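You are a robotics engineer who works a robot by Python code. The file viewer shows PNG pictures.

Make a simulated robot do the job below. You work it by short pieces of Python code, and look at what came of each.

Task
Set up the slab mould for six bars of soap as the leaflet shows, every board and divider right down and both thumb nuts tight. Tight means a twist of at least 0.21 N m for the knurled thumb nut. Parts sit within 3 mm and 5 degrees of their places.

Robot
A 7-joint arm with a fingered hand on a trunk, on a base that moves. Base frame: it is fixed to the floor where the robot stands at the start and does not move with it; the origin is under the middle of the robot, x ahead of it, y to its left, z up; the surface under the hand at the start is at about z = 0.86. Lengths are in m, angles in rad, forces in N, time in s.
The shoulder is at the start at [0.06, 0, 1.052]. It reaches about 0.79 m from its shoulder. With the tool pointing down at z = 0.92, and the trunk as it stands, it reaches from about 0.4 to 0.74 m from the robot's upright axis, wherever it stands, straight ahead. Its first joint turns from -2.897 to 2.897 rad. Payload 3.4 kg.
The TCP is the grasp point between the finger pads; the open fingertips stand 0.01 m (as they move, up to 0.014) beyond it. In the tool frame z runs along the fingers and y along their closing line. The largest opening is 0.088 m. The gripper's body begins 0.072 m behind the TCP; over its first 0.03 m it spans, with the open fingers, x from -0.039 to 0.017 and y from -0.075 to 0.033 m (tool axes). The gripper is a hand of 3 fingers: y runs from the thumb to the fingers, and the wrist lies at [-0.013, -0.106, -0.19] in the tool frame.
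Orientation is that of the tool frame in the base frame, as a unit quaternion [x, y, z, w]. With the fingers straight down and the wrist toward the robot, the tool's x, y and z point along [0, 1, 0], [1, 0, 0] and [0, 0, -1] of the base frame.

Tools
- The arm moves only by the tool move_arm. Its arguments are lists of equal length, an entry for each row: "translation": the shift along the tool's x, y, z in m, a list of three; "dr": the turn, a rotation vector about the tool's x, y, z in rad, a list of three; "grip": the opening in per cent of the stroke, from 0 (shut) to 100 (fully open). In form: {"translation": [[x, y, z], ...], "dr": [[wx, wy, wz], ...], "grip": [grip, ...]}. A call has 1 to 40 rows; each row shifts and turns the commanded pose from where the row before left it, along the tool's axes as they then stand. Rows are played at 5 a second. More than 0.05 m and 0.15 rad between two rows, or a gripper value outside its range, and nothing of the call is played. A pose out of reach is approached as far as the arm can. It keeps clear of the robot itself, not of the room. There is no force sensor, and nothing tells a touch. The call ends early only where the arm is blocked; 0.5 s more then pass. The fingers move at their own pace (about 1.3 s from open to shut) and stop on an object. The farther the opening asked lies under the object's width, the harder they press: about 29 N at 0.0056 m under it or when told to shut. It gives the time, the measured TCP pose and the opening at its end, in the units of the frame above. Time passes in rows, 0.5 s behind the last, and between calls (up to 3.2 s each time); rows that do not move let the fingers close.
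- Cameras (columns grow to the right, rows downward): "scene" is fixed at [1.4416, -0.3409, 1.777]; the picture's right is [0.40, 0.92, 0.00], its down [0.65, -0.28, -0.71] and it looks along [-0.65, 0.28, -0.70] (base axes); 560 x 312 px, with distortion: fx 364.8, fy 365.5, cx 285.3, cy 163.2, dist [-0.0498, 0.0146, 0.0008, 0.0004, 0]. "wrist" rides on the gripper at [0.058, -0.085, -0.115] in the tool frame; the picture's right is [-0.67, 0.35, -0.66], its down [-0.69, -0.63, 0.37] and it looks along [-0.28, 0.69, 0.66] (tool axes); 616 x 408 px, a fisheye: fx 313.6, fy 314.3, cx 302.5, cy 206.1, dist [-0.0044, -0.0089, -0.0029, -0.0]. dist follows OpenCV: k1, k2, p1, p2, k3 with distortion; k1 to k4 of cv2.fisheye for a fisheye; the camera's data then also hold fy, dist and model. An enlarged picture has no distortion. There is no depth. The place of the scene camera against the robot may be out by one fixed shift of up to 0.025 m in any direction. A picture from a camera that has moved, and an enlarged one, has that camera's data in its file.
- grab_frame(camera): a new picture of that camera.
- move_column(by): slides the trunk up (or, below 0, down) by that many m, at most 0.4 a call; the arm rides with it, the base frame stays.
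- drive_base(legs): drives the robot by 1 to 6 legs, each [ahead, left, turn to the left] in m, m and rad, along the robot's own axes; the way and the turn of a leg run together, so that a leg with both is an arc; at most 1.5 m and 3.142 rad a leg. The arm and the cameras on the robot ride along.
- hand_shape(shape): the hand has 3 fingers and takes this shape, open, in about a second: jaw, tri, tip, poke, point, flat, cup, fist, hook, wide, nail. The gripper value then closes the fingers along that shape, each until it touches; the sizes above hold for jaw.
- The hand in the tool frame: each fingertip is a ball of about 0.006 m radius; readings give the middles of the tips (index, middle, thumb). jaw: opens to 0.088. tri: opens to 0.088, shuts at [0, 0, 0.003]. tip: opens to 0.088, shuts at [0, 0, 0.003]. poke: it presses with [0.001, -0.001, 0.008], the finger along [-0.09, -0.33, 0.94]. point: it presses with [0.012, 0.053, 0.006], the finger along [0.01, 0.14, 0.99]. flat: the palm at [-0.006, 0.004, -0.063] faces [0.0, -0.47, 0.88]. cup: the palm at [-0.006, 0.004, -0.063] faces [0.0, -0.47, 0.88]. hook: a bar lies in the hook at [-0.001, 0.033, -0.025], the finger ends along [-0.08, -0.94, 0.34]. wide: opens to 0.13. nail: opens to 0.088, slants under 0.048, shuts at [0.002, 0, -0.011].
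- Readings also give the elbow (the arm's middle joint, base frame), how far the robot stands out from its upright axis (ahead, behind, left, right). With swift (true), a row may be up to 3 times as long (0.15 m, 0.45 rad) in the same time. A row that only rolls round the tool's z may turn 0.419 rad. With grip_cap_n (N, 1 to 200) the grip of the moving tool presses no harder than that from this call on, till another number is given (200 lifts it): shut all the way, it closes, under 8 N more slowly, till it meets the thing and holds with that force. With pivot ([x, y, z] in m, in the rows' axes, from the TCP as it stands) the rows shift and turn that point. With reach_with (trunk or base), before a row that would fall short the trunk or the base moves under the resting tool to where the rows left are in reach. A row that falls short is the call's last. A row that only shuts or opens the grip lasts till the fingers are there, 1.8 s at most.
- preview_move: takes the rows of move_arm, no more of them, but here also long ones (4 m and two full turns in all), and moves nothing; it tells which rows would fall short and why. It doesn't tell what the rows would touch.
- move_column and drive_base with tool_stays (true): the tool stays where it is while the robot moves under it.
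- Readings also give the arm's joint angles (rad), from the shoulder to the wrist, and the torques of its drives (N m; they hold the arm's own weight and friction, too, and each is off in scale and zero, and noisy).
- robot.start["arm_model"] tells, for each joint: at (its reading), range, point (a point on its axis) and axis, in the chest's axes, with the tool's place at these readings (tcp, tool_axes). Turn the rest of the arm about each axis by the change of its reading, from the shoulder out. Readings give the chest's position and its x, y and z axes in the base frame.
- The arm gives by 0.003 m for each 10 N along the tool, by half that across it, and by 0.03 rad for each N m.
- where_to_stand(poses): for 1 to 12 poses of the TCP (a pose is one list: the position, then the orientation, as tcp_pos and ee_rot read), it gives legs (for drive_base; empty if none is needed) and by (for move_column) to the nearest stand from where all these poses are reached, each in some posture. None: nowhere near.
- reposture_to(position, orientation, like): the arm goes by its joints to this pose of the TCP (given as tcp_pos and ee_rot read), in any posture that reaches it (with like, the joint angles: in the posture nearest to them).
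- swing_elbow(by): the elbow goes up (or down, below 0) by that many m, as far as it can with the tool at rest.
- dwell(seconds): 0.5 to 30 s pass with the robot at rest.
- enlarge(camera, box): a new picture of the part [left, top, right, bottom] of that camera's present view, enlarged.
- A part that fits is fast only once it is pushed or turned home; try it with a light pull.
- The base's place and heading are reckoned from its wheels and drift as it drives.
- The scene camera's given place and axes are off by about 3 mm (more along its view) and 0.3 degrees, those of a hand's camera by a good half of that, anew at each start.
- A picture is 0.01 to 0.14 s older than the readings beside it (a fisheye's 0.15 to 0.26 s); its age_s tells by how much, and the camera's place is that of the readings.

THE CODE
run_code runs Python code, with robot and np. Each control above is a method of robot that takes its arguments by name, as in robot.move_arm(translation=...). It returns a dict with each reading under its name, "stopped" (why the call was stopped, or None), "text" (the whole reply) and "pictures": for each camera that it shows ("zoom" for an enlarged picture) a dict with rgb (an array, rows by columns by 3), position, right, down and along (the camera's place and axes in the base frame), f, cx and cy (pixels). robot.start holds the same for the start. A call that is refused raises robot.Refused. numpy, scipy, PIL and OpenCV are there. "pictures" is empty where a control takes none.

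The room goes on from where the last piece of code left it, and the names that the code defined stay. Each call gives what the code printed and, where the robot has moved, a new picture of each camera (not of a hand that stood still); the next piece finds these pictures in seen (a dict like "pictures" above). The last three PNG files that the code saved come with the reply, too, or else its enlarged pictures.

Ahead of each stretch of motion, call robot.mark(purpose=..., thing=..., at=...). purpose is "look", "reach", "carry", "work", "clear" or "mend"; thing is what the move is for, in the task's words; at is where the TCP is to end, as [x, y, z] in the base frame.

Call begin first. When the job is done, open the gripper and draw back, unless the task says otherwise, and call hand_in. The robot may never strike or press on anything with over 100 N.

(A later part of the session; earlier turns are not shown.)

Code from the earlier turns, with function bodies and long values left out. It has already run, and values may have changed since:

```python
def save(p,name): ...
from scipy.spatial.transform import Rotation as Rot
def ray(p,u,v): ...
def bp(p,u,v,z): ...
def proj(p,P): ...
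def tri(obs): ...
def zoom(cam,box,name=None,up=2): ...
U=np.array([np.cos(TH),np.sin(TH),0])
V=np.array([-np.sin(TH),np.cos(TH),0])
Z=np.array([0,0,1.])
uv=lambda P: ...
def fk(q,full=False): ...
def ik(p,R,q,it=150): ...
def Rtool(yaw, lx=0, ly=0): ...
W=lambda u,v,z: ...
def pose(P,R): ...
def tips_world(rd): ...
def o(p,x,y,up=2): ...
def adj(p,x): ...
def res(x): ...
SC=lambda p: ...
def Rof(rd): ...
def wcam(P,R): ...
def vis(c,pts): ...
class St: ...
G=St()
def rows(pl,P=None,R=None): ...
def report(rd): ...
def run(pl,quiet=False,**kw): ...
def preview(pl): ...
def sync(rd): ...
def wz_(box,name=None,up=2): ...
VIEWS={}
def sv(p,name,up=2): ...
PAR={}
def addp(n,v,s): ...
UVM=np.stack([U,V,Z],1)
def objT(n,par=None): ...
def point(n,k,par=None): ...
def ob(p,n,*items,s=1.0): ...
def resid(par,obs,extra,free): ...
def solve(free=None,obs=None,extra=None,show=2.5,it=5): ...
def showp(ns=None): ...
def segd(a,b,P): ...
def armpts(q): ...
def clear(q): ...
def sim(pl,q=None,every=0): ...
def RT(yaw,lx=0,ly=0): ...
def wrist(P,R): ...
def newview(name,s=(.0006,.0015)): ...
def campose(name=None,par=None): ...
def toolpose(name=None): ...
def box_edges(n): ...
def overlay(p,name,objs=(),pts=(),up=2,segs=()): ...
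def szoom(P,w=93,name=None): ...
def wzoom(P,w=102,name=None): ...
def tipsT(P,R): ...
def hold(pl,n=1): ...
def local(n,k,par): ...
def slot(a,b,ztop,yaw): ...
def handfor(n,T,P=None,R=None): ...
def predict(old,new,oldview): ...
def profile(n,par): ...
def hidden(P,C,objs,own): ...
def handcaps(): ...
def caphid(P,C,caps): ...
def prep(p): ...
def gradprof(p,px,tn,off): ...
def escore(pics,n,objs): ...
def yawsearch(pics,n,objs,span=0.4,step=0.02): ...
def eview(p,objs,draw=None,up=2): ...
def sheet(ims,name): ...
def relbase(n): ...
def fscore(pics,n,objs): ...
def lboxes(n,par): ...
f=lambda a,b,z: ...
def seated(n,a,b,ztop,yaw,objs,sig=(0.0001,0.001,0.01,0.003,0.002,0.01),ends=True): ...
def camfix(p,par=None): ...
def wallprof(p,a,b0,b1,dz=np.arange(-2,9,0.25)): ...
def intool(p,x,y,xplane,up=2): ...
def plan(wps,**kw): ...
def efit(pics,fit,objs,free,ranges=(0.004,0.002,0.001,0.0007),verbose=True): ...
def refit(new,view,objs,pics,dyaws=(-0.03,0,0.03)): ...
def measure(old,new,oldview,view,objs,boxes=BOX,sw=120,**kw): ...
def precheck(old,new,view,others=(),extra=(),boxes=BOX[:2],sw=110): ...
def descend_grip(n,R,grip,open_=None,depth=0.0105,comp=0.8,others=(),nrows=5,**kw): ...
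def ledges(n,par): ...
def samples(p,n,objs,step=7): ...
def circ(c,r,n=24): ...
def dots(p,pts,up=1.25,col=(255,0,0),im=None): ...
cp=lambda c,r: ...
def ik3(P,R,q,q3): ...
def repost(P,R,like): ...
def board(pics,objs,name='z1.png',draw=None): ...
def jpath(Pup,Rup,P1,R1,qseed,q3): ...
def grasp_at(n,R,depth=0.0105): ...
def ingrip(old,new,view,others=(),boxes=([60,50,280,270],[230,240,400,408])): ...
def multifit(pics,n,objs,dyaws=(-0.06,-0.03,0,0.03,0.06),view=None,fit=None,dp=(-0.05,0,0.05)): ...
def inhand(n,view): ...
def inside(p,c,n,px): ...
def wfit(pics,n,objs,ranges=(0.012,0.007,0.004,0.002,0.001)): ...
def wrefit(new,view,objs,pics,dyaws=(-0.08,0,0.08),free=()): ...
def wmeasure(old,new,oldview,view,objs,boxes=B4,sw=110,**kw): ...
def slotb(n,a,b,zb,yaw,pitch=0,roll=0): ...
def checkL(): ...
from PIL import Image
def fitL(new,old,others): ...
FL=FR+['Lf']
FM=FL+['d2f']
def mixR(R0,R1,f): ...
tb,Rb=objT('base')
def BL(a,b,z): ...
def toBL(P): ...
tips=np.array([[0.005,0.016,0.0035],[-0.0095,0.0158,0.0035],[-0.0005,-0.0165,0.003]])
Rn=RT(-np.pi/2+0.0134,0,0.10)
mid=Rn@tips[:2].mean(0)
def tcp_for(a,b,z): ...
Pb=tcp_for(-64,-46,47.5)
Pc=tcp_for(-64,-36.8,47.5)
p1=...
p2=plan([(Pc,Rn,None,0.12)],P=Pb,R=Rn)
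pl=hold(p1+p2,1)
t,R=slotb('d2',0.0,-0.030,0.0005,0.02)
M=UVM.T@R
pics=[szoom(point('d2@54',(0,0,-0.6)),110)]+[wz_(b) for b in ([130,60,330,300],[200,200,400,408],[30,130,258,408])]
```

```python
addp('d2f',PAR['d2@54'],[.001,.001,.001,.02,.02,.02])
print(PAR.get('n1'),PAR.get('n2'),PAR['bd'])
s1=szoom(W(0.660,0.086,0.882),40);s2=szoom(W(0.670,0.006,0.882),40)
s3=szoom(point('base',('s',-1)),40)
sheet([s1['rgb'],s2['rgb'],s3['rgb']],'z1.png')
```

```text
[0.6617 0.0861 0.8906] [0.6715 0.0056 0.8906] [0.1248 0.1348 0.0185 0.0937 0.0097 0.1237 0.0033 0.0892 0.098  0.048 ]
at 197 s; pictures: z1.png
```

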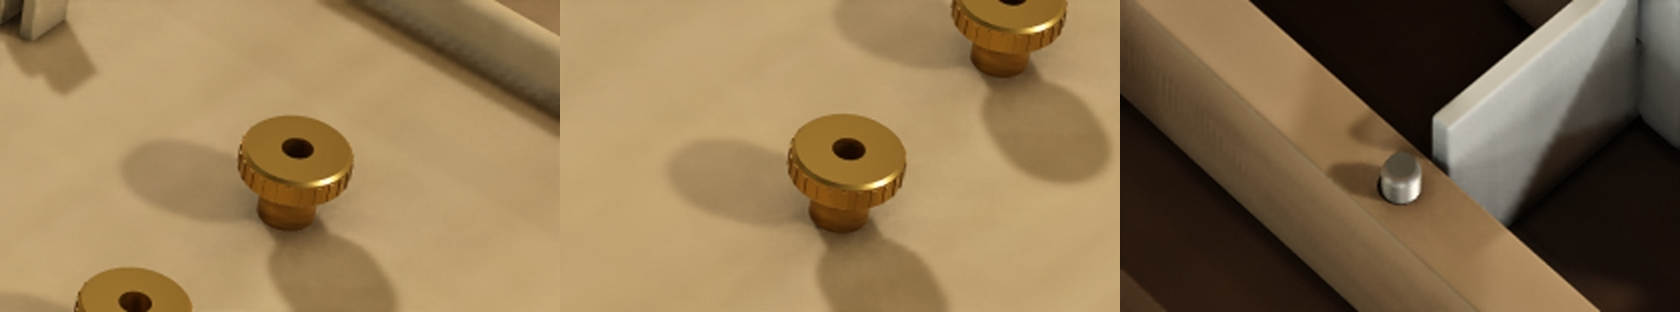

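```python
from scipy.optimize import least_squares
ND=dict(R=0.0148,T=0.0085,Rs=0.0075,H=0.024,rh=0.004,ch=0.0008)
def nutR(x): return Rot.from_rotvec(x[3]*U+x[4]*V).as_matrix()
def nutfeat(x,d,cam,n=48):
    # returns 3D points, tangents, ids of visible contour samples
    c=W(*x[:3]);Rn=nutR(x);ex,ey,ez=Rn@U,Rn@V,Rn@Z;t=np.arange(n)*2*np.pi/n
    rad=np.cos(t)[:,None]*ex+np.sin(t)[:,None]*ey;tan=-np.sin(t)[:,None]*ex+np.cos(t)[:,None]*ey
    o=np.array(cam['position']);P=[];Tn=[];ok=[];kind=[]
    def add(r,z,mode,k,step=1):
        p=c+r*rad-z*ez;w=o-p;front=(w*rad).sum(1)/np.linalg.norm(w-(w@ez)[:,None]*ez,axis=1)
        m=np.ones(n,bool) if mode=='all' else (front>0.15 if mode=='front' else front<-0.15)
        if z>d['T']+1e-4:
            for zz in (d['T'],0):
                s=((c-zz*ez-p)@ez)/(w@ez);q=p+s[:,None]*w-(c-zz*ez);m&=np.linalg.norm(q,axis=1)>d['R']+0.0008
        m&=(np.arange(n)%step==0)
        P.append(p);Tn.append(tan);ok.append(m);kind.append(np.full(n,k))
    add(d['rh'],0,'all',0,2);add(d['R']-d['ch']*0.7,d['ch']*0.3,'back',1);add(d['R']-d['ch']*0.3,d['T']-d['ch']*0.5,'front',2);add(d['Rs'],d['H'],'front',3)
    w=o-c;wh=w-(w@ez)*ez;D=np.linalg.norm(wh);wh/=D;sd=np.cross(ez,wh)
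    for r,zs,k in ((d['R'],np.linspace(0.002,d['T']-0.002,3),4),(d['Rs'],np.linspace(d['T']+0.002,d['H']-0.001,8),5)):
        for sg in (1,-1):
            rr=wh*r/D+sg*sd*np.sqrt(1-(r/D)**2);p=c+r*rr-zs[:,None]*ez;m=np.ones(len(zs),bool)
            if k==5:
                ww=o-p
                for zz in (d['T'],0):
                    s=((c-zz*ez-p)@ez)/(ww@ez);q=p+s[:,None]*ww-(c-zz*ez);m&=np.linalg.norm(q,axis=1)>d['R']+0.0008
            P.append(p);Tn.append(np.tile(ez,(len(zs),1)));ok.append(m);kind.append(np.full(len(zs),k))
    return np.vstack(P),np.vstack(Tn),np.concatenate(ok),np.concatenate(kind)
def nutview(p,x,d=None,up=1.5,im=None,col=(0,255,255)):
    P,Tn,ok,k=nutfeat(x,d or ND,camfix(p));return dots(p,P[ok],up=up,col=col,im=im)
def crop(view,P,w=60,k=6):
    p=dict(VIEWS[view]['W']);p['view']=view;x,y=proj(camfix(p),P)[0];l=int(x-w/2);t=int(y-w/2)
    im=np.array(Image.fromarray(p['rgb'][t:t+w,l:l+w]).resize((w*k,w*k),Image.BICUBIC))
    q=dict(p);q['rgb']=im;q['f']=p['f']*k;q['fy']=p.get('fy',p['f'])*k;q['cx']=(p['cx']-l+.5)*k-.5;q['cy']=(p['cy']-t+.5)*k-.5;q.pop('lab',None);return q
x1=np.array([0.660,0.086,0.8918,0,0]);x2=np.array([0.670,0.006,0.8918,0,0])
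c1=crop('v48',W(*x1[:3])-0.008*Z);c2=crop('v47',W(*x1[:3])-0.008*Z);c3=crop('v48',W(*x2[:3])-0.008*Z)
sheet([nutview(s1,x1,up=1)[:,150:450],nutview(c1,x1,up=1),nutview(c2,x1,up=1),nutview(s2,x2,up=1)[:,150:450],nutview(c3,x2,up=1)],'z1.png')
```

```text
at 197 s; pictures: z1.png
```

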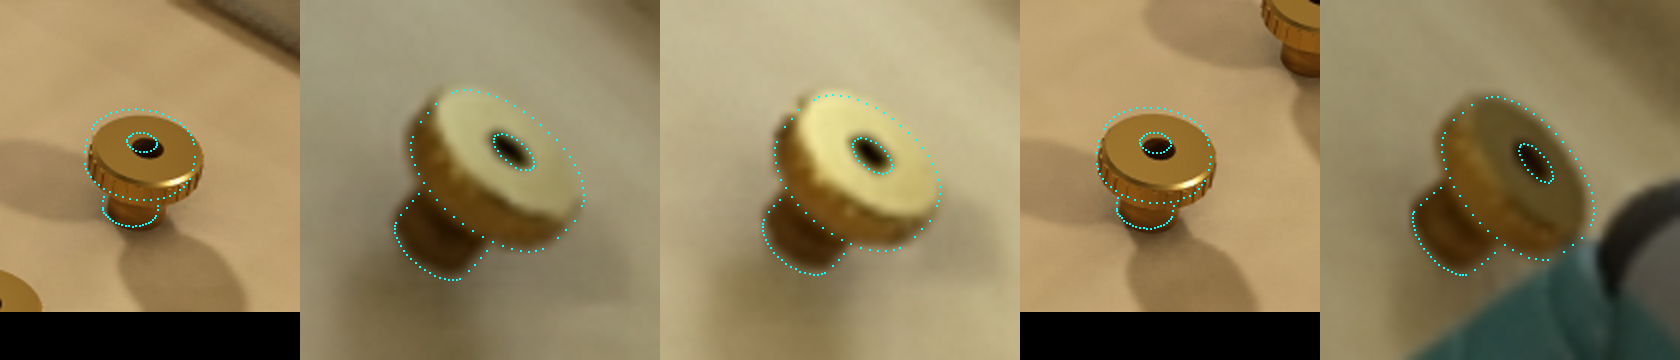

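```python
def nutfit(pics,x0,d0=None,freed=(),sx=(.005,.005,.005,1e-4,1e-4),ranges=(0.003,0.002,0.0012,0.0008),usecaps=True,kinds=None,verbose=True):
    d=dict(d0 or ND);x=np.array(x0,float);x0=x.copy();dk=list(freed);dv0=np.array([d[k] for k in dk])
    for rg in ranges:
        obs=[]
        for p in pics:
            cam=camfix(p);P,Tn,ok,kd=nutfeat(x,d,cam)
            if kinds is not None: ok&=np.isin(kd,kinds)
            prep(p)
            if usecaps and p.get('view',G.view) in (G.view,None): ok&=~caphid(P,np.array(cam['position']),p['caps'])
            px=proj(cam,P);t2=proj(cam,P+1e-4*Tn)-px;t2/=np.linalg.norm(t2,axis=1)[:,None]
            h,w=p['rgb'].shape[:2];ok&=(px[:,0]>4)&(px[:,0]<w-5)&(px[:,1]>4)&(px[:,1]<h-5)
            idx=np.where(ok)[0]
            if len(idx)==0: continue
            sc=cam['f']/np.linalg.norm(W(*x[:3])-cam['position']);off=np.linspace(-rg*sc,rg*sc,41)
            g,nr=gradprof(p,px[idx],t2[idx],np.tile(off,(len(idx),1)));gg=g*np.exp(-0.5*(off/(rg*sc*0.9))**2);j=gg.argmax(1);gm=g[np.arange(len(j)),j]
            good=(j>0)&(j<40)&(gm>2.0)
            obs.append((cam,idx[good],(px[idx]+off[j][:,None]*nr)[good],nr[good],sc))
        def resf(z):
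            dd=dict(d);dd.update(zip(dk,z[5:]));r=[]
            for cam,idx,q,nr,sc in obs:
                P=nutfeat(z[:5],dd,cam)[0][idx];r.append(((proj(cam,P)-q)*nr).sum(1)/sc/0.0003)
            r=np.concatenate(r);r=np.sign(r)*np.sqrt(2*np.log1p(r*r/2)+1e-12)
            return np.r_[r,(z[:5]-x0)/np.array(sx),(z[5:]-dv0)/0.002]
        so=least_squares(resf,np.r_[x,[d[k] for k in dk]],x_scale=np.r_[[1e-3]*3,.03,.03,[1e-3]*len(dk)]);x=so.x[:5];d.update(zip(dk,so.x[5:]))
    if verbose: print('n',[len(o[1]) for o in obs],'rms %.2f'%np.sqrt(np.mean(so.fun**2)),'x',x,{k:round(d[k]*1000,2) for k in dk})
    return x,d
x1,d1_=nutfit([s1,c1,c2],[0.6615,0.0865,0.891,0,0],freed=('R','T','Rs','H','rh'),usecaps=False)
x2,d2_=nutfit([s2,c3],[0.6715,0.006,0.891,0,0],d1_,freed=('R','T','Rs','H','rh'),usecaps=False)
sheet([nutview(s1,x1,d1_,up=1.5)[:,300:600],nutview(c1,x1,d1_,up=1),nutview(c2,x1,d1_,up=1),nutview(s2,x2,d2_,up=1.5)[:,280:580],nutview(c3,x2,d2_,up=1)],'z1.png')
```

```text
n [99, 96, 101] rms 0.46 x [ 0.6622  0.0864  0.8904 -0.     -0.    ] {'R': np.float64(15.08), 'T': np.float64(8.5), 'Rs': np.float64(7.77), 'H': np.float64(23.02), 'rh': np.float64(3.89)}
n [98, 103] rms 0.45 x [ 0.6716  0.0061  0.8902 -0.     -0.    ] {'R': np.float64(15.14), 'T': np.float64(8.28), 'Rs': np.float64(7.84), 'H': np.float64(22.88), 'rh': np.float64(4.07)}
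at 197 s; pictures: z1.png
```

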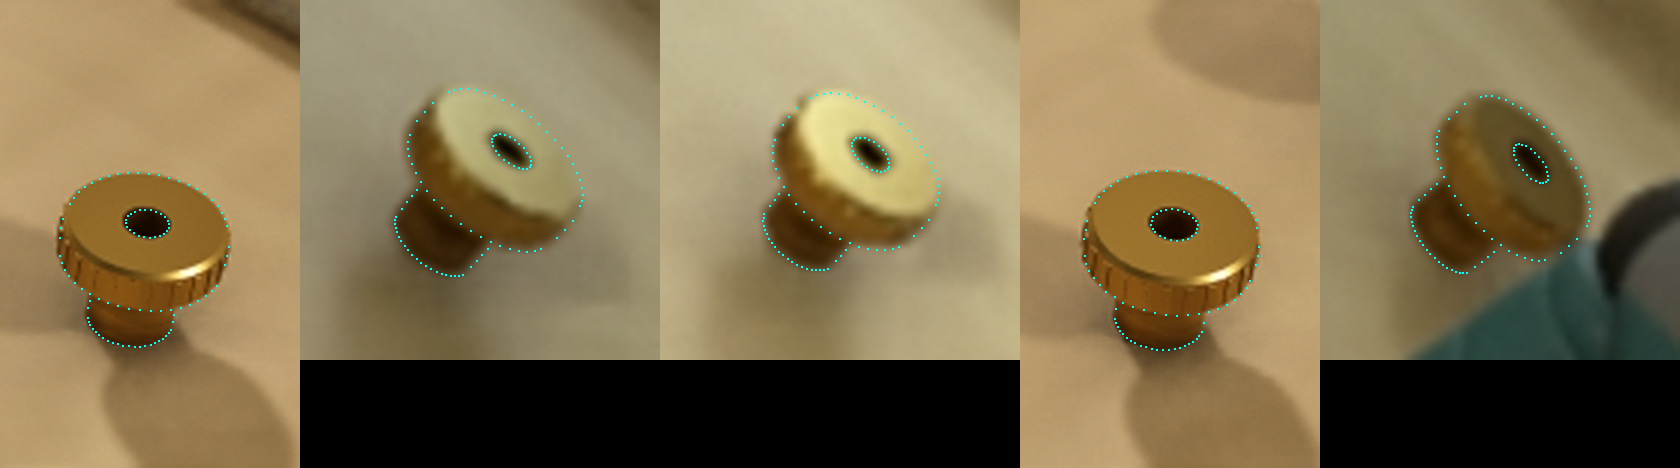

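```python
ND.update(R=0.0151,T=0.0084,Rs=0.0078,H=0.023,rh=0.004)
X={'n1':x1.copy(),'n2':x2.copy()}
R0=RT(-0.1,0,0)
def nutgrasp(x,R,dz=-0.0006): return W(*x[:3])+R@np.array([0.0015,0.0003,0])+dz*Z
Pg=nutgrasp(X['n2'],R0);Ppre=Pg+0.022*Z
p1=plan([(G.P-0.003*V+0.006*Z,None,None,0.3),(G.P-0.002*V+0.035*Z,None,None,0.6),(W(0.73,-0.25,0.99),mixR(G.R,R0,0.3),47),(W(0.68,-0.05,0.965),mixR(G.R,R0,0.9),47),(Ppre,R0,47,0.5)])
pl=hold(p1,1);sim(pl,every=3)
for p,r,g in pl[:8]: print(toBL(p).round(1),g)
```

```text
0 [-0.41  0.92 -0.71  1.35 -0.13  0.9   1.67] 0.0 [0.186 0.246]
3 [-0.54  0.77 -0.73  1.47 -0.2   0.89  1.61] 0.0 [0.19  0.252]
6 [-0.81  0.6  -0.73  1.69 -0.35  0.77  1.57] 0.0 [0.247 0.313]
9 [-0.95  0.53 -0.67  1.8  -0.45  0.64  1.49] 0.0 [0.307 0.376]
12 [-1.02  0.51 -0.57  1.82 -0.51  0.52  1.35] 0.0 [0.353 0.438]
15 [-1.03  0.6  -0.49  1.77 -0.52  0.44  1.31] 0.0 [0.353 0.482]
18 [-1.04  0.69 -0.46  1.72 -0.52  0.39  1.31] 0.0 [0.353 0.505]
rows 20 q [-1.04  0.69 -0.46  1.72 -0.52  0.39  1.31] err 0.0000 clear 0.181 cam 0.243 ext 0.489
[-62.1 -21.7  54.3] 23
[-62.4 -21.9  66.7] 23
[-64.8 -11.6  82.9] 47
[-71.3  17.   92. ] 47
[-79.5  52.3  97.7] 47
[-87.4  86.7 102.4] 47
[-94.8 118.6 103.8] 47
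[-101.5  146.9  101.2] 47
at 197 s; pictures: none, as the robot has not moved
```

```python
Pq=G.P-0.0035*V+0.001*Z
p1=plan([(Pq+0.03*Z,None,None,0.6),(W(0.73,-0.25,0.99),mixR(G.R,R0,0.3),47),(W(0.68,-0.05,0.965),mixR(G.R,R0,0.9),47),(Ppre,R0,47,0.5)],P=Pq,R=G.R)
pl=hold([[Pq,G.R,G.g]]+p1,1)
for p,r,g in pl[:6]: print(toBL(p).round(1),g)
robot.mark(purpose='reach',thing='first thumb nut',at=[float(x) for x in Pg])
rd=run(pl);print(rd['fingertips'])
```

```text
[-62.2 -24.4  52.2] 23
[-62.2 -24.2  57.1] 23
[-63.  -20.5  71.1] 23
[-67.3  -2.   84.4] 47
[-74.5  30.   92. ] 47
[-82.6  65.2  98.4] 47
t 201.2 stopped None uvz [0.6711 0.0085 0.9116] err mm(uvz) [-0.912   0.8918  0.0057] rot err [-0.0041 -0.0049 -0.0012] gap 0.0381
  q [-1.045, 0.688, -0.464, 1.723, -0.52, 0.396, 1.314] tau [0.05, -10.62, -1.75, -3.83, -0.24, -0.25, 0.05] elbow [ 0.3418 -0.1112  1.2906] chest z 1.1071
[[0.0053, 0.0267, 0.0042], [-0.01, 0.027, 0.0035], [0.0004, -0.0267, 0.0028]]
at 201 s; pictures: scene, wrist
```

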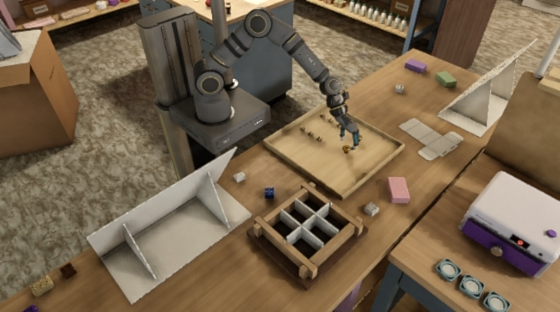

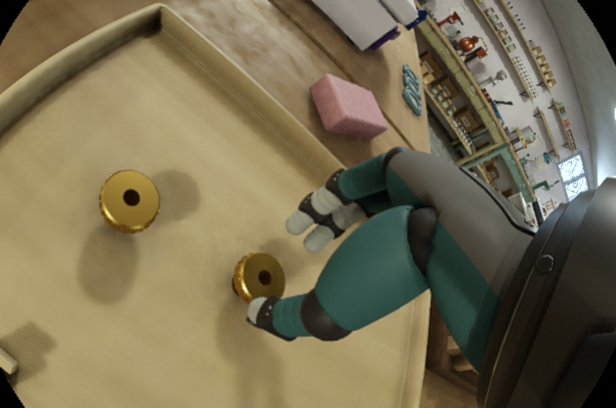

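```python
newview('v55',s=(0.0012,0.003))
def nutpics(x,sw=45,ww=110): 
    c=W(*x[:3])-0.01*Z;return [szoom(c,sw),wzoom(c,ww)]
pics=nutpics(X['n2'])
xs,_=nutfit(pics[:1],X['n2'],sx=(.003,.003,.0002,1e-4,1e-4))
xw,_=nutfit(pics[1:],X['n2'],sx=(.004,.004,.003,1e-4,1e-4),ranges=(0.004,0.003,0.002,0.0012,0.0008))
Pt,Rt=toolpose();print('tool-cmd',uv(Pt-G.P),'nut in tool',Rt.T@(W(*xw[:3])-Pt)*1000)
sheet([nutview(pics[0],xs,up=1.2),nutview(pics[1],xw,up=1)],'z1.png')
```

```text
n [88] rms 0.35 x [ 0.6717  0.006   0.8902 -0.     -0.    ] {}
n [69] rms 0.67 x [ 0.6725  0.0053  0.8907 -0.     -0.    ] {}
tool-cmd [ 0.0008  0.0009 -0.0001] nut in tool [-3.1214 -0.072  20.8383]
at 201 s; pictures: z1.png
```

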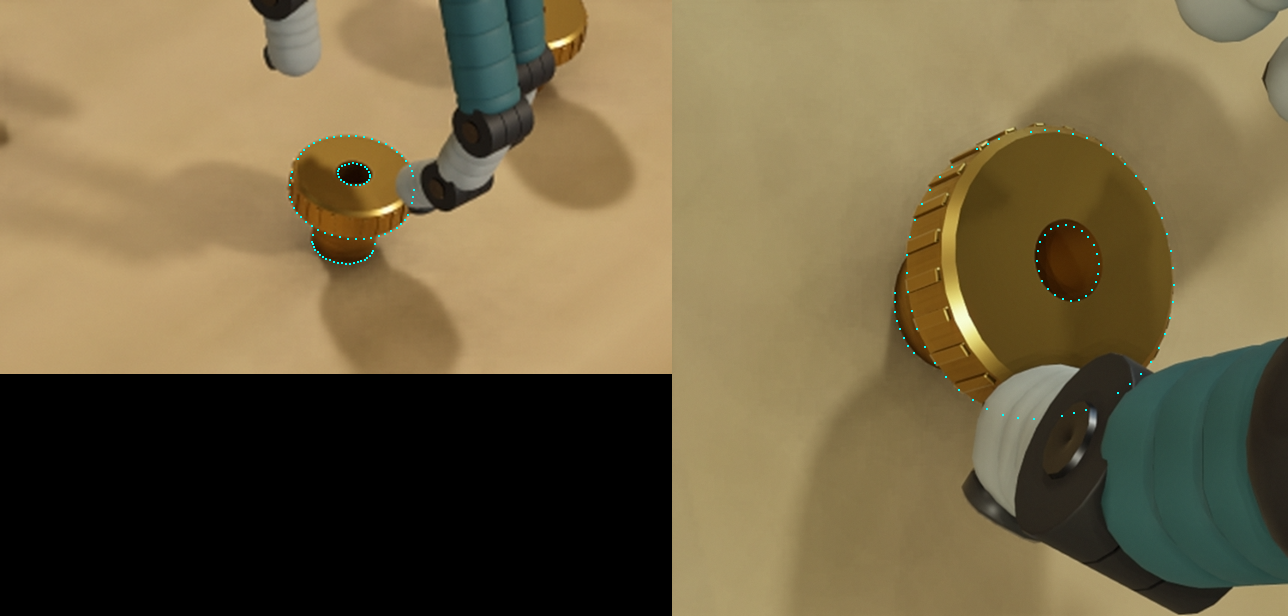

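```python
for k in ([0],[0,1],[0,1,2,3,4,5]):
    xx,dd=nutfit(pics[1:],xw+np.array([0,0,0.001,0,0]),sx=(.004,.004,.003,1e-4,1e-4),ranges=(0.0012,0.0008,0.0005),kinds=k)
    print(Rt.T@(W(*xx[:3])-Pt)*1000)
xw,dd=nutfit(pics[1:],xx,freed=('R','T','rh','ch'),sx=(.001,.001,.0003,1e-4,1e-4),ranges=(0.0012,0.0008,0.0005));print(Rt.T@(W(*xw[:3])-Pt)*1000)
pn=wzoom(W(*X['n1'][:3])-0.01*Z,110)
xn,dn=nutfit([pn],X['n1'],dd,freed=('R','T','rh','ch'),sx=(.003,.003,.0003,1e-4,1e-4),ranges=(0.003,0.002,0.0012,0.0008,0.0005))
sheet([nutview(pics[1],xw,dd,up=1.3),nutview(pn,xn,dn,up=1.3)],'z1.png')
```

```text
n [24] rms 0.58 x [ 0.6688  0.0088  0.8976 -0.     -0.    ] {}
[-0.0687 -4.0333 13.831 ]
n [39] rms 0.51 x [ 0.6725  0.0051  0.8904 -0.     -0.    ] {}
[-3.3509 -0.0215 21.0798]
n [66] rms 0.53 x [ 0.6725  0.0053  0.8906 -0.     -0.    ] {}
[-3.1871 -0.0666 20.928 ]
n [68] rms 0.32 x [ 0.6727  0.0053  0.8907 -0.      0.    ] {'R': np.float64(15.16), 'T': np.float64(9.0), 'rh': np.float64(4.37), 'ch': np.float64(1.17)}
[-3.1689  0.1224 20.8277]
n [73] rms 0.34 x [ 0.6626  0.086   0.8904 -0.     -0.    ] {'R': np.float64(15.13), 'T': np.float64(9.94), 'rh': np.float64(4.37), 'ch': np.float64(1.39)}
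at 201 s; pictures: z1.png
```

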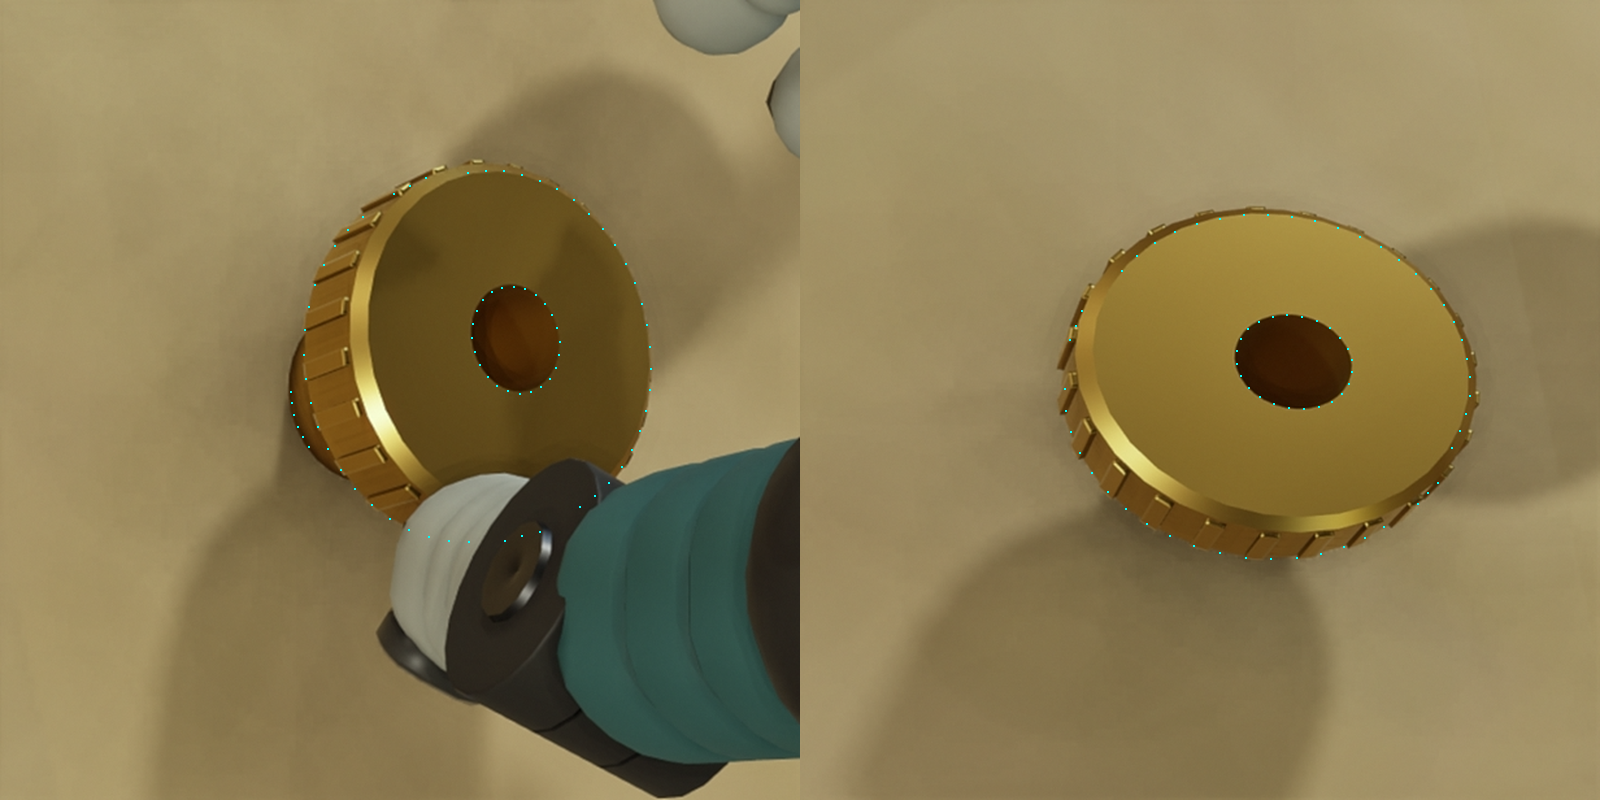

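```python
ND.update(R=0.01515,T=0.0092,rh=0.00437,ch=0.0011)
X['n2']=xw.copy();X['n1']=xn.copy()
Pg=G.P+Rt@np.array([-0.0017,0.0003,0.0213])
pl=hold(plan([(Pg,None,None,0.3)]),1)
rd=run(pl)
s=szoom(W(*xs[:3])-0.01*Z,45);xq,_=nutfit([s],xs,sx=(.003,.003,.0002,1e-4,1e-4));print(xq-xs)
if abs(xq-xs)[:2].max()<0.001:
    rd=run([[G.P,G.R,24]]*3,grip_cap_n=12);print(rd['fingertips'])
sheet([nutview(s,xq,up=1.2),szoom(W(*xs[:3])-0.01*Z,45)['rgb']],'z1.png')
```

```text
t 202.3 stopped None uvz [0.6708 0.008  0.8913] err mm(uvz) [-1.414   2.1903  0.9955] rot err [-0.0041 -0.0049 -0.0012] gap 0.0381
  q [-1.052, 0.744, -0.48, 1.721, -0.522, 0.351, 1.347] tau [-0.56, -10.07, -2.28, -3.86, -0.24, -0.22, 0.12] elbow [ 0.3442 -0.1021  1.281 ] chest z 1.1071
n [84] rms 0.44 x [ 0.6716  0.0062  0.8902 -0.     -0.    ] {}
[-0.0001  0.0003  0.     -0.     -0.    ]
t 203.7 stopped None uvz [0.6701 0.0086 0.8922] err mm(uvz) [-2.1476  2.7918  1.8955] rot err [-0.0024 -0.0038 -0.0012] gap 0.0232
  q [-1.052, 0.74, -0.478, 1.721, -0.522, 0.353, 1.346] tau [0.36, -9.51, -1.7, -3.33, -0.18, 0.04, -0.01] elbow [ 0.3442 -0.1021  1.281 ] chest z 1.1072
[[0.0048, 0.0161, 0.003], [-0.01, 0.0166, 0.003], [0.0001, -0.0177, 0.0021]]
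at 204 s; pictures: scene, wrist, z1.png
```

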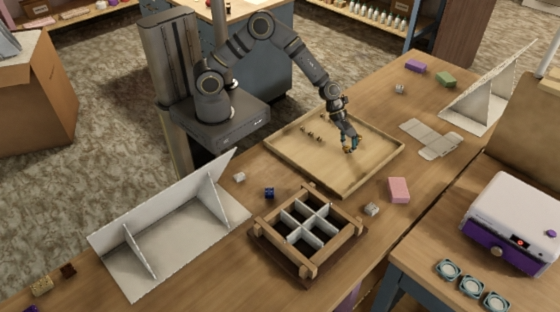

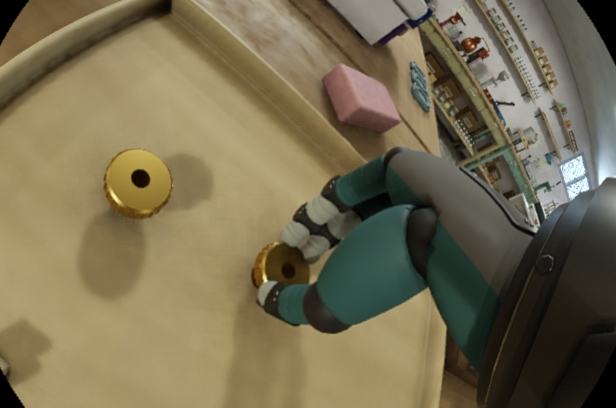

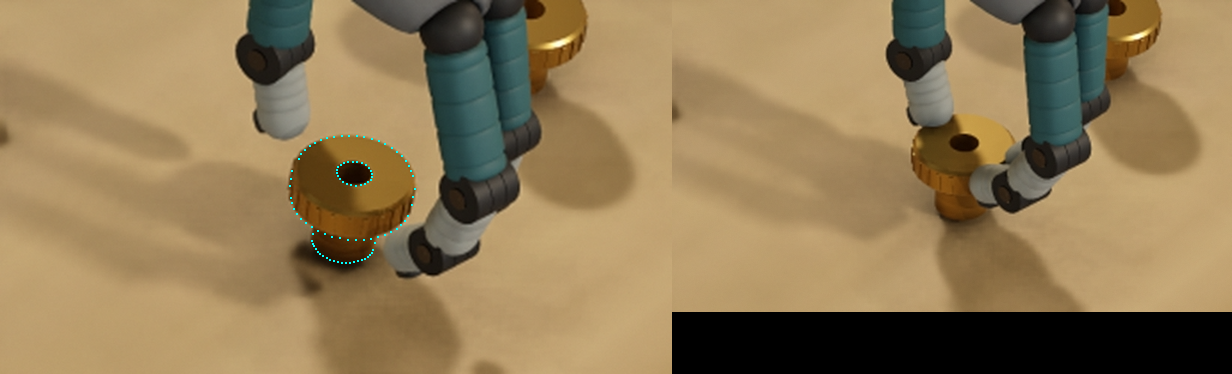

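```python
newview('v56',s=(0.0012,0.003))
pics=nutpics(X['n2'],ww=120)
xw,_=nutfit(pics[1:],X['n2'],sx=(.003,.003,.002,.05,.05),ranges=(0.003,0.002,0.0012,0.0008,0.0005))
xs2,_=nutfit(pics[:1],xs,sx=(.003,.003,.0003,.05,.05))
Pt,Rt=toolpose();print('tool-cmd',uv(Pt-G.P),'nut in tool',Rt.T@(W(*xw[:3])-Pt)*1000)
sheet([nutview(pics[0],xs2,up=1.5),nutview(pics[1],xw,up=1.2)],'z1.png')
```

```text
n [43] rms 0.38 x [ 0.6705  0.0034  0.8918  0.0165 -0.0516] {}
n [56] rms 0.49 x [ 0.6706  0.0063  0.8902 -0.0204 -0.1013] {}
tool-cmd [-0.0014  0.0011  0.002 ] nut in tool [-3.5516 -0.0156  0.5627]
at 204 s; pictures: z1.png
```

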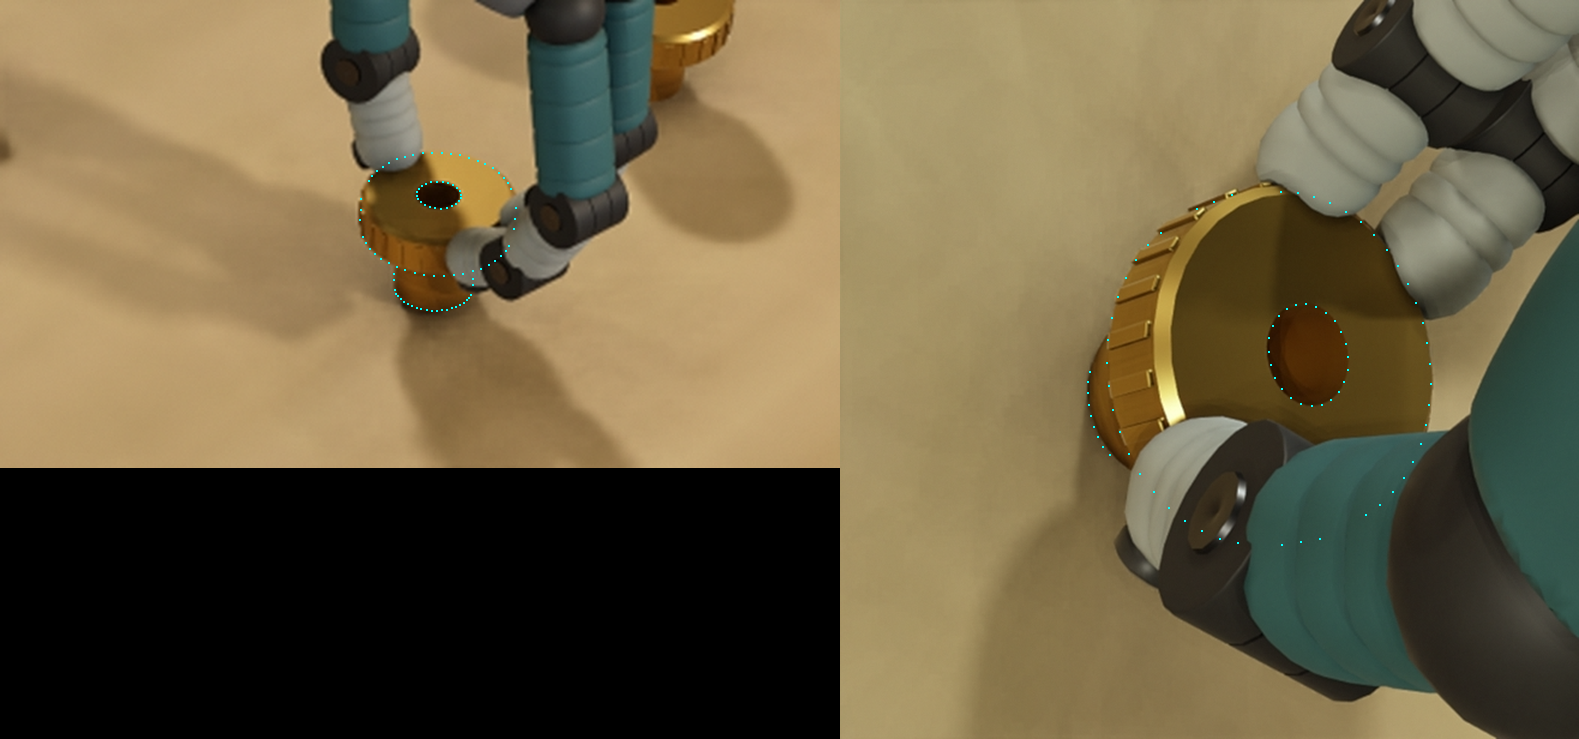

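```python
def balls(p,im,up,Pt,Rt,tips,r=0.006,col=(255,0,0)):
    cam=camfix(p)
    for t in tips:
        c=Pt+Rt@np.array(t);w=c-cam['position'];w/=np.linalg.norm(w);a=np.cross(w,Z);a/=np.linalg.norm(a);b=np.cross(w,a);th=np.linspace(0,2*np.pi,30)
        im=dots(p,c+r*(np.cos(th)[:,None]*a+np.sin(th)[:,None]*b),up=up,col=col,im=im)
    return im
s=szoom(W(*xs[:3])-0.008*Z,28)
dv=W(*xs2[:3])-W(*xw[:3])
print(uv(dv))
ims=[balls(s,nutview(s,xs2,up=1.5),1.5,Pt+dv,Rt,G.rd['fingertips']),balls(pics[1],nutview(pics[1],xw,up=1.3),1.3,Pt,Rt,G.rd['fingertips'])]
sheet(ims,'z1.png')
print(G.rd['text'])
```

```text
[ 0.0001  0.0029 -0.0016]
time: 203.7
tcp_pos: [0.6229, 0.2472, 0.8922]
ee_rot: [0.608, 0.794, 0.001, 0.002]
finger_gap: 0.0232
shape: jaw
fingertips: [[0.0048, 0.0161, 0.003], [-0.01, 0.0166, 0.003], [0.0001, -0.0177, 0.0021]]
joint angles: [-1.052, 0.74, -0.478, 1.721, -0.522, 0.353, 1.346]
joint torques: [0.36, -9.51, -1.7, -3.33, -0.18, 0.04, -0.01]
elbow: [0.358, 0.0275, 1.281]
joints allow a turn about the tool's z of: [1.396, -2.618]
trunk travel left (down, up): [-0.58, 0.01]
robot x, y, heading: [0.2657, -0.1926, 0.398]
stands out: [0.548, 0.257, 0.354, 0.264]
chest position: [0.2625, -0.1875, 1.1072]
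chest axes: [[0.9219, 0.3874, 0.0006], [-0.3874, 0.9219, -0.0011], [-0.0009, 0.0008, 1.0]]
at 204 s; pictures: z1.png
```

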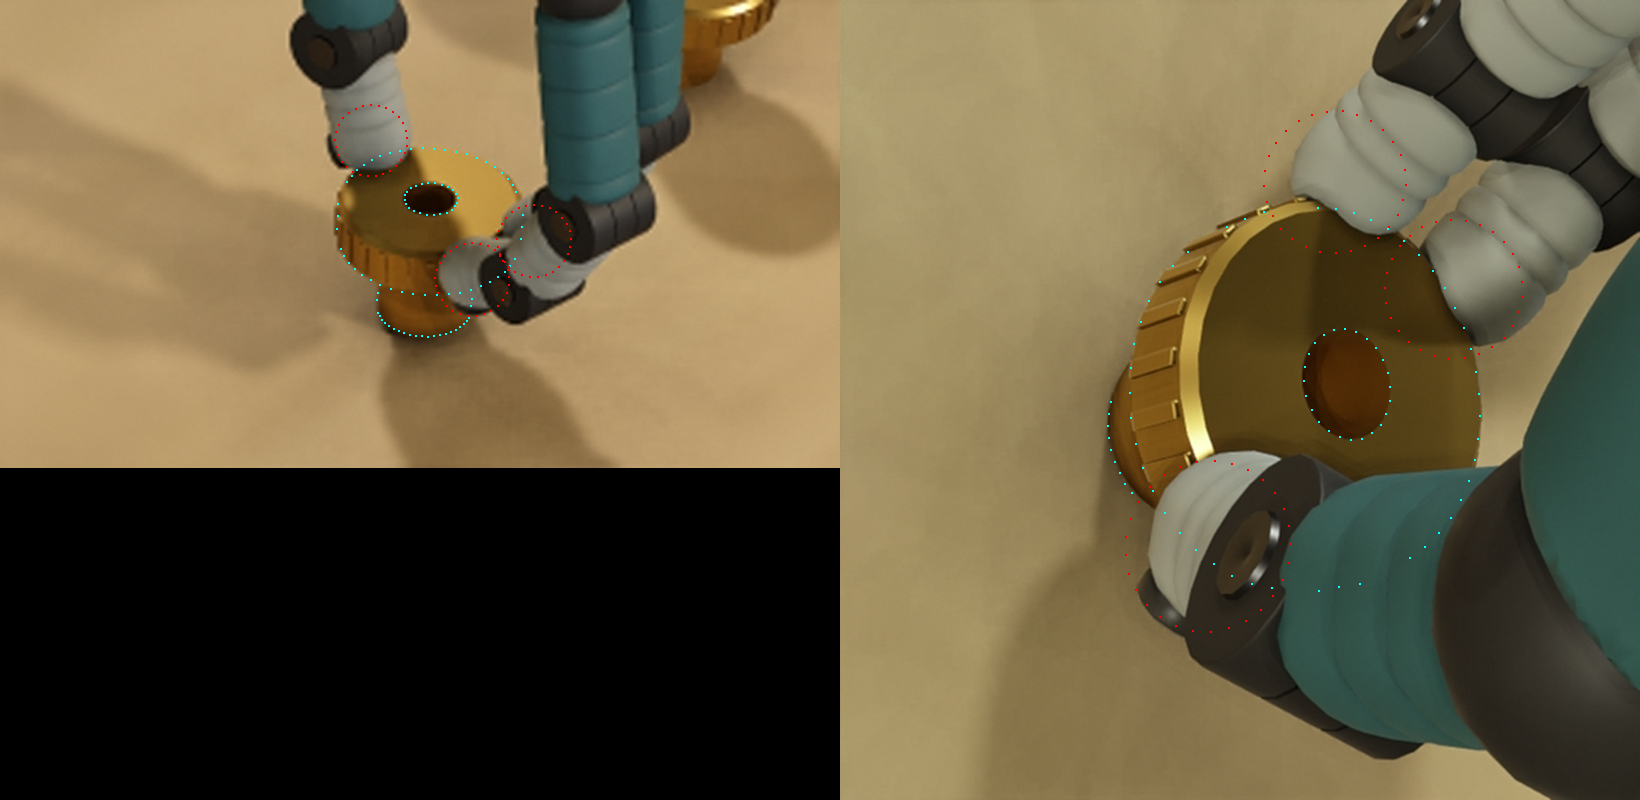

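```python
Pg=G.P-0.0042*Z-0.0008*V
robot.mark(purpose='mend',thing='first thumb nut, grip lower on the rim',at=[float(x) for x in Pg])
pl=[[G.P,G.R,43]]+hold(plan([(Pg,None,43,0.15)]),1)
rd=run(pl);print(rd['fingertips'])
```

```text
t 205.7 stopped None uvz [0.6729 0.0062 0.8857] err mm(uvz) [ 0.6001  1.2572 -0.4045] rot err [-0.0041 -0.0049 -0.0012] gap 0.0383
  q [-1.054, 0.757, -0.483, 1.721, -0.522, 0.337, 1.354] tau [-0.87, -9.99, -2.56, -3.33, -0.26, -0.22, 0.1] elbow [ 0.3482 -0.0982  1.2755] chest z 1.1071
[[0.0047, 0.0255, 0.0028], [-0.0094, 0.0246, 0.0034], [0.0005, -0.0258, 0.002]]
at 206 s; pictures: scene, wrist
```

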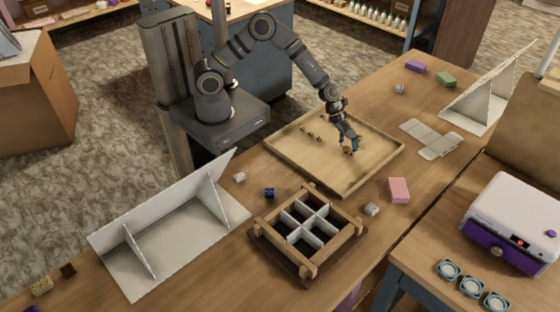

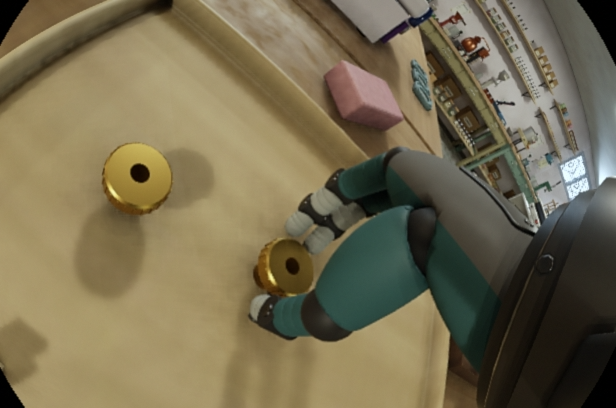

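```python
def nutjoint(pics,x0,view,sx=(.003,.003,.003,.05,.05),sv=0.0015,ranges=(0.003,0.002,0.0012,0.0008,0.0005),verbose=True):
    # nut pose from both cameras, with a free shift of the hand camera's view
    x=np.array(x0,float);x0=x.copy();v0=PAR[view].copy()
    for rg in ranges:
        obs=[]
        for p in pics:
            cam=camfix(p);P,Tn,ok,kd=nutfeat(x,ND,cam);prep(p);ok&=~caphid(P,np.array(cam['position']),p['caps'])
            px=proj(cam,P);t2=proj(cam,P+1e-4*Tn)-px;t2/=np.linalg.norm(t2,axis=1)[:,None]
            h,w=p['rgb'].shape[:2];ok&=(px[:,0]>4)&(px[:,0]<w-5)&(px[:,1]>4)&(px[:,1]<h-5);idx=np.where(ok)[0]
            if len(idx)==0: continue
            sc=cam['f']/np.linalg.norm(W(*x[:3])-cam['position']);off=np.linspace(-rg*sc,rg*sc,41)
            g,nr=gradprof(p,px[idx],t2[idx],np.tile(off,(len(idx),1)));gg=g*np.exp(-0.5*(off/(rg*sc*0.9))**2);j=gg.argmax(1);gm=g[np.arange(len(j)),j];good=(j>0)&(j<40)&(gm>2.0)
            obs.append((cam,idx[good],(px[idx]+off[j][:,None]*nr)[good],nr[good],sc,p.get('view') is not None))
        def resf(z):
            r=[]
            for cam,idx,q,nr,sc,isw in obs:
                P=nutfeat(z[:5],ND,cam)[0][idx]-(z[5:] if isw else 0);r.append(((proj(cam,P)-q)*nr).sum(1)/sc/(0.0002 if isw else 0.0004))
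            r=np.concatenate(r);r=np.sign(r)*np.sqrt(2*np.log1p(r*r/2)+1e-12)
            return np.r_[r,(z[:5]-x0)/np.array(sx),(z[5:]+PAR[view][:3]-v0[:3])/sv]
        so=least_squares(resf,np.r_[x,0,0,0],x_scale=np.r_[[1e-3]*3,.03,.03,[1e-3]*3]);x=so.x[:5];PAR[view][:3]+=so.x[5:]
    Pt,Rt=toolpose(view);it=Rt.T@(W(*x[:3])-Pt)*1000
    if verbose: print('n',[len(o[1]) for o in obs],'rms %.2f'%np.sqrt(np.mean(so.fun**2)),'nut',x,'view',uv(PAR[view][:3]),'tool-cmd',uv(Pt-G.P)*1000,'nut in tool',it.round(1),'axis in tool',(Rt.T@nutR(x)@Z).round(3))
    return x,it
def nutshow(pics,x,name='z1.png'):
    Pt,Rt=toolpose();sheet([balls(p,nutview(p,x,up=u),u,Pt,Rt,G.rd['fingertips']) for p,u in zip(pics,(1.5,1.2))],name)
newview('v57',s=(0.0012,0.003))
x0=np.array([0.6716,0.0061,0.8903,0,0]);pics=nutpics(x0,sw=32,ww=130)
xs,_=nutfit(pics[:1],x0,sx=(.003,.003,.0001,1e-4,1e-4))
xw,_=nutfit(pics[1:],xs,sx=(.003,.003,.002,1e-4,1e-4),ranges=(0.004,0.003,0.002,0.0012,0.0008))
PAR['v57'][:3]+=W(*xs[:3])-W(*xw[:3])
x,it=nutjoint(pics,xs,'v57',sx=(.003,.003,.0002,1e-3,1e-3));nutshow(pics,x)
```

```text
n [71] rms 0.42 x [ 0.6733  0.0053  0.8903 -0.     -0.    ] {}
n [70] rms 0.47 x [ 0.673   0.0045  0.8892 -0.      0.    ] {}
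n [71, 73] rms 0.44 nut [0.6733 0.0053 0.8903 0.0003 0.0004] view [0.0003 0.0008 0.0012] tool-cmd [0.8026 2.7017 0.5422] nut in tool [-2.3  0.5 -3.6] axis in tool [-0.002  0.005 -1.   ]
at 206 s; pictures: z1.png
```

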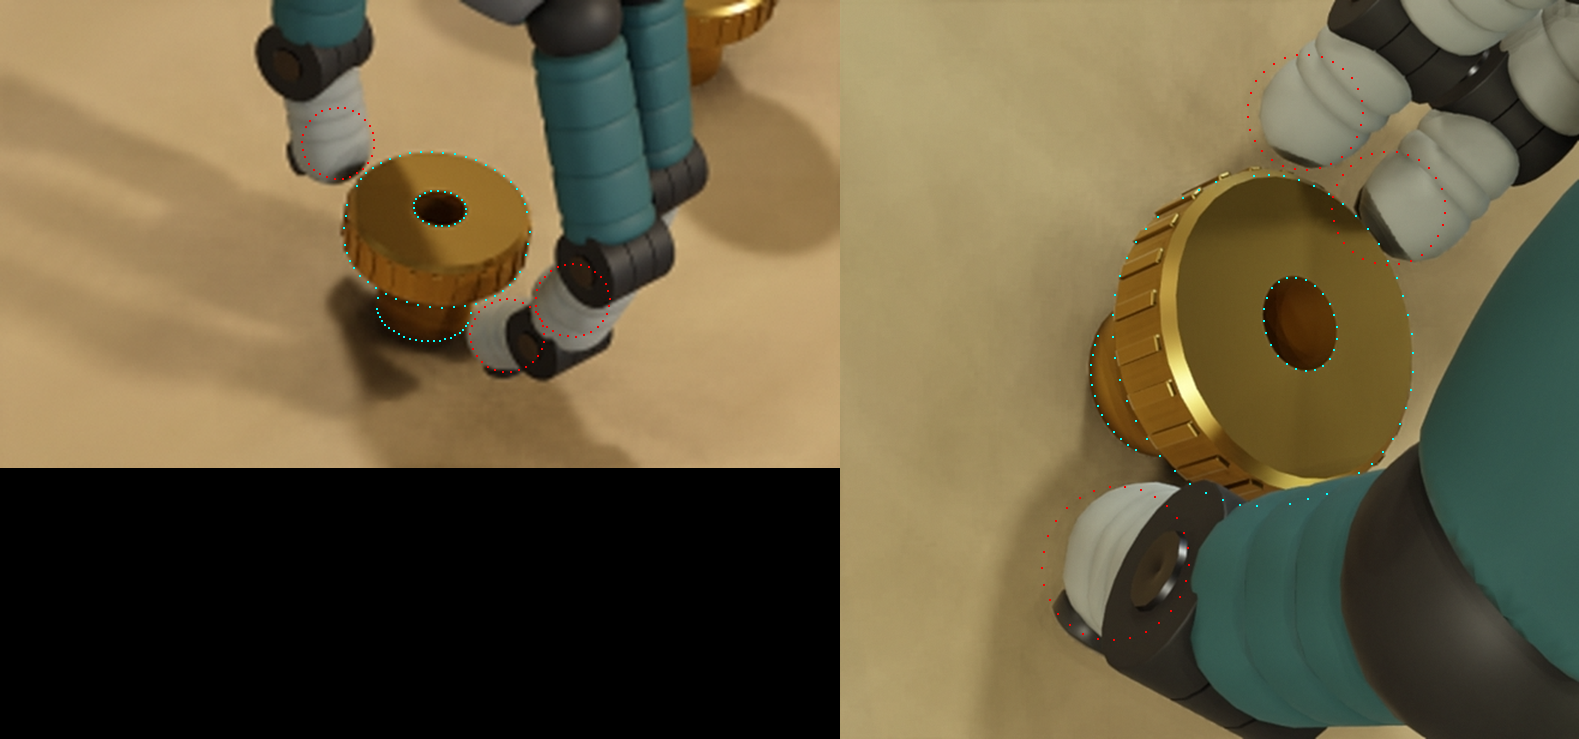

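```python
robot.mark(purpose='reach',thing='first thumb nut',at=[float(x) for x in G.P])
rd=run([[G.P,G.R,24]]*2,grip_cap_n=12);print(rd['fingertips'])
```

```text
t 207.2 stopped None uvz [0.6728 0.0061 0.8855] err mm(uvz) [ 0.5644  1.1638 -0.6045] rot err [-0.0041 -0.0049 -0.0012] gap 0.025
  q [-1.054, 0.759, -0.483, 1.723, -0.522, 0.335, 1.356] tau [-0.16, -10.36, -2.23, -3.79, -0.23, -0.16, 0.03] elbow [ 0.3482 -0.0982  1.2755] chest z 1.1071
[[0.0054, 0.0171, 0.0033], [-0.0102, 0.0189, 0.0038], [-0.0001, -0.0183, 0.0022]]
at 207 s; pictures: scene, wrist
```

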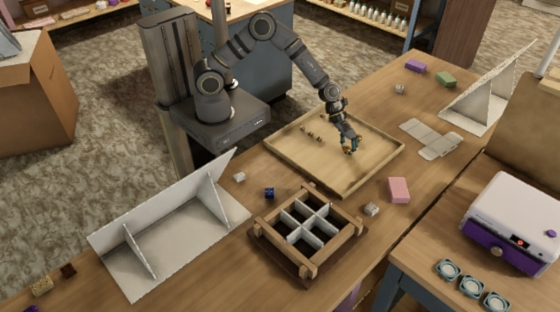

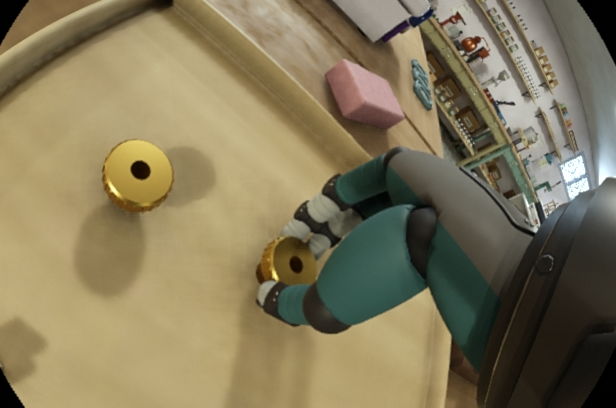

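```python
newview('v58',s=(0.0012,0.003));PAR['v58'][:3]=PAR['v57'][:3]
pics=nutpics(x,sw=32,ww=130)
x,it=nutjoint(pics,x,'v58',sx=(.003,.003,.0005,.05,.05));nutshow(pics,x)
```

```text
n [57, 58] rms 0.49 nut [0.6735 0.0042 0.8904 0.0216 0.021 ] view [ 0.0001  0.0001 -0.0008] tool-cmd [ 0.4767  1.9424 -1.6072] nut in tool [-2.6  1.1 -5.9] axis in tool [-0.021  0.028 -0.999]
at 207 s; pictures: z1.png
```

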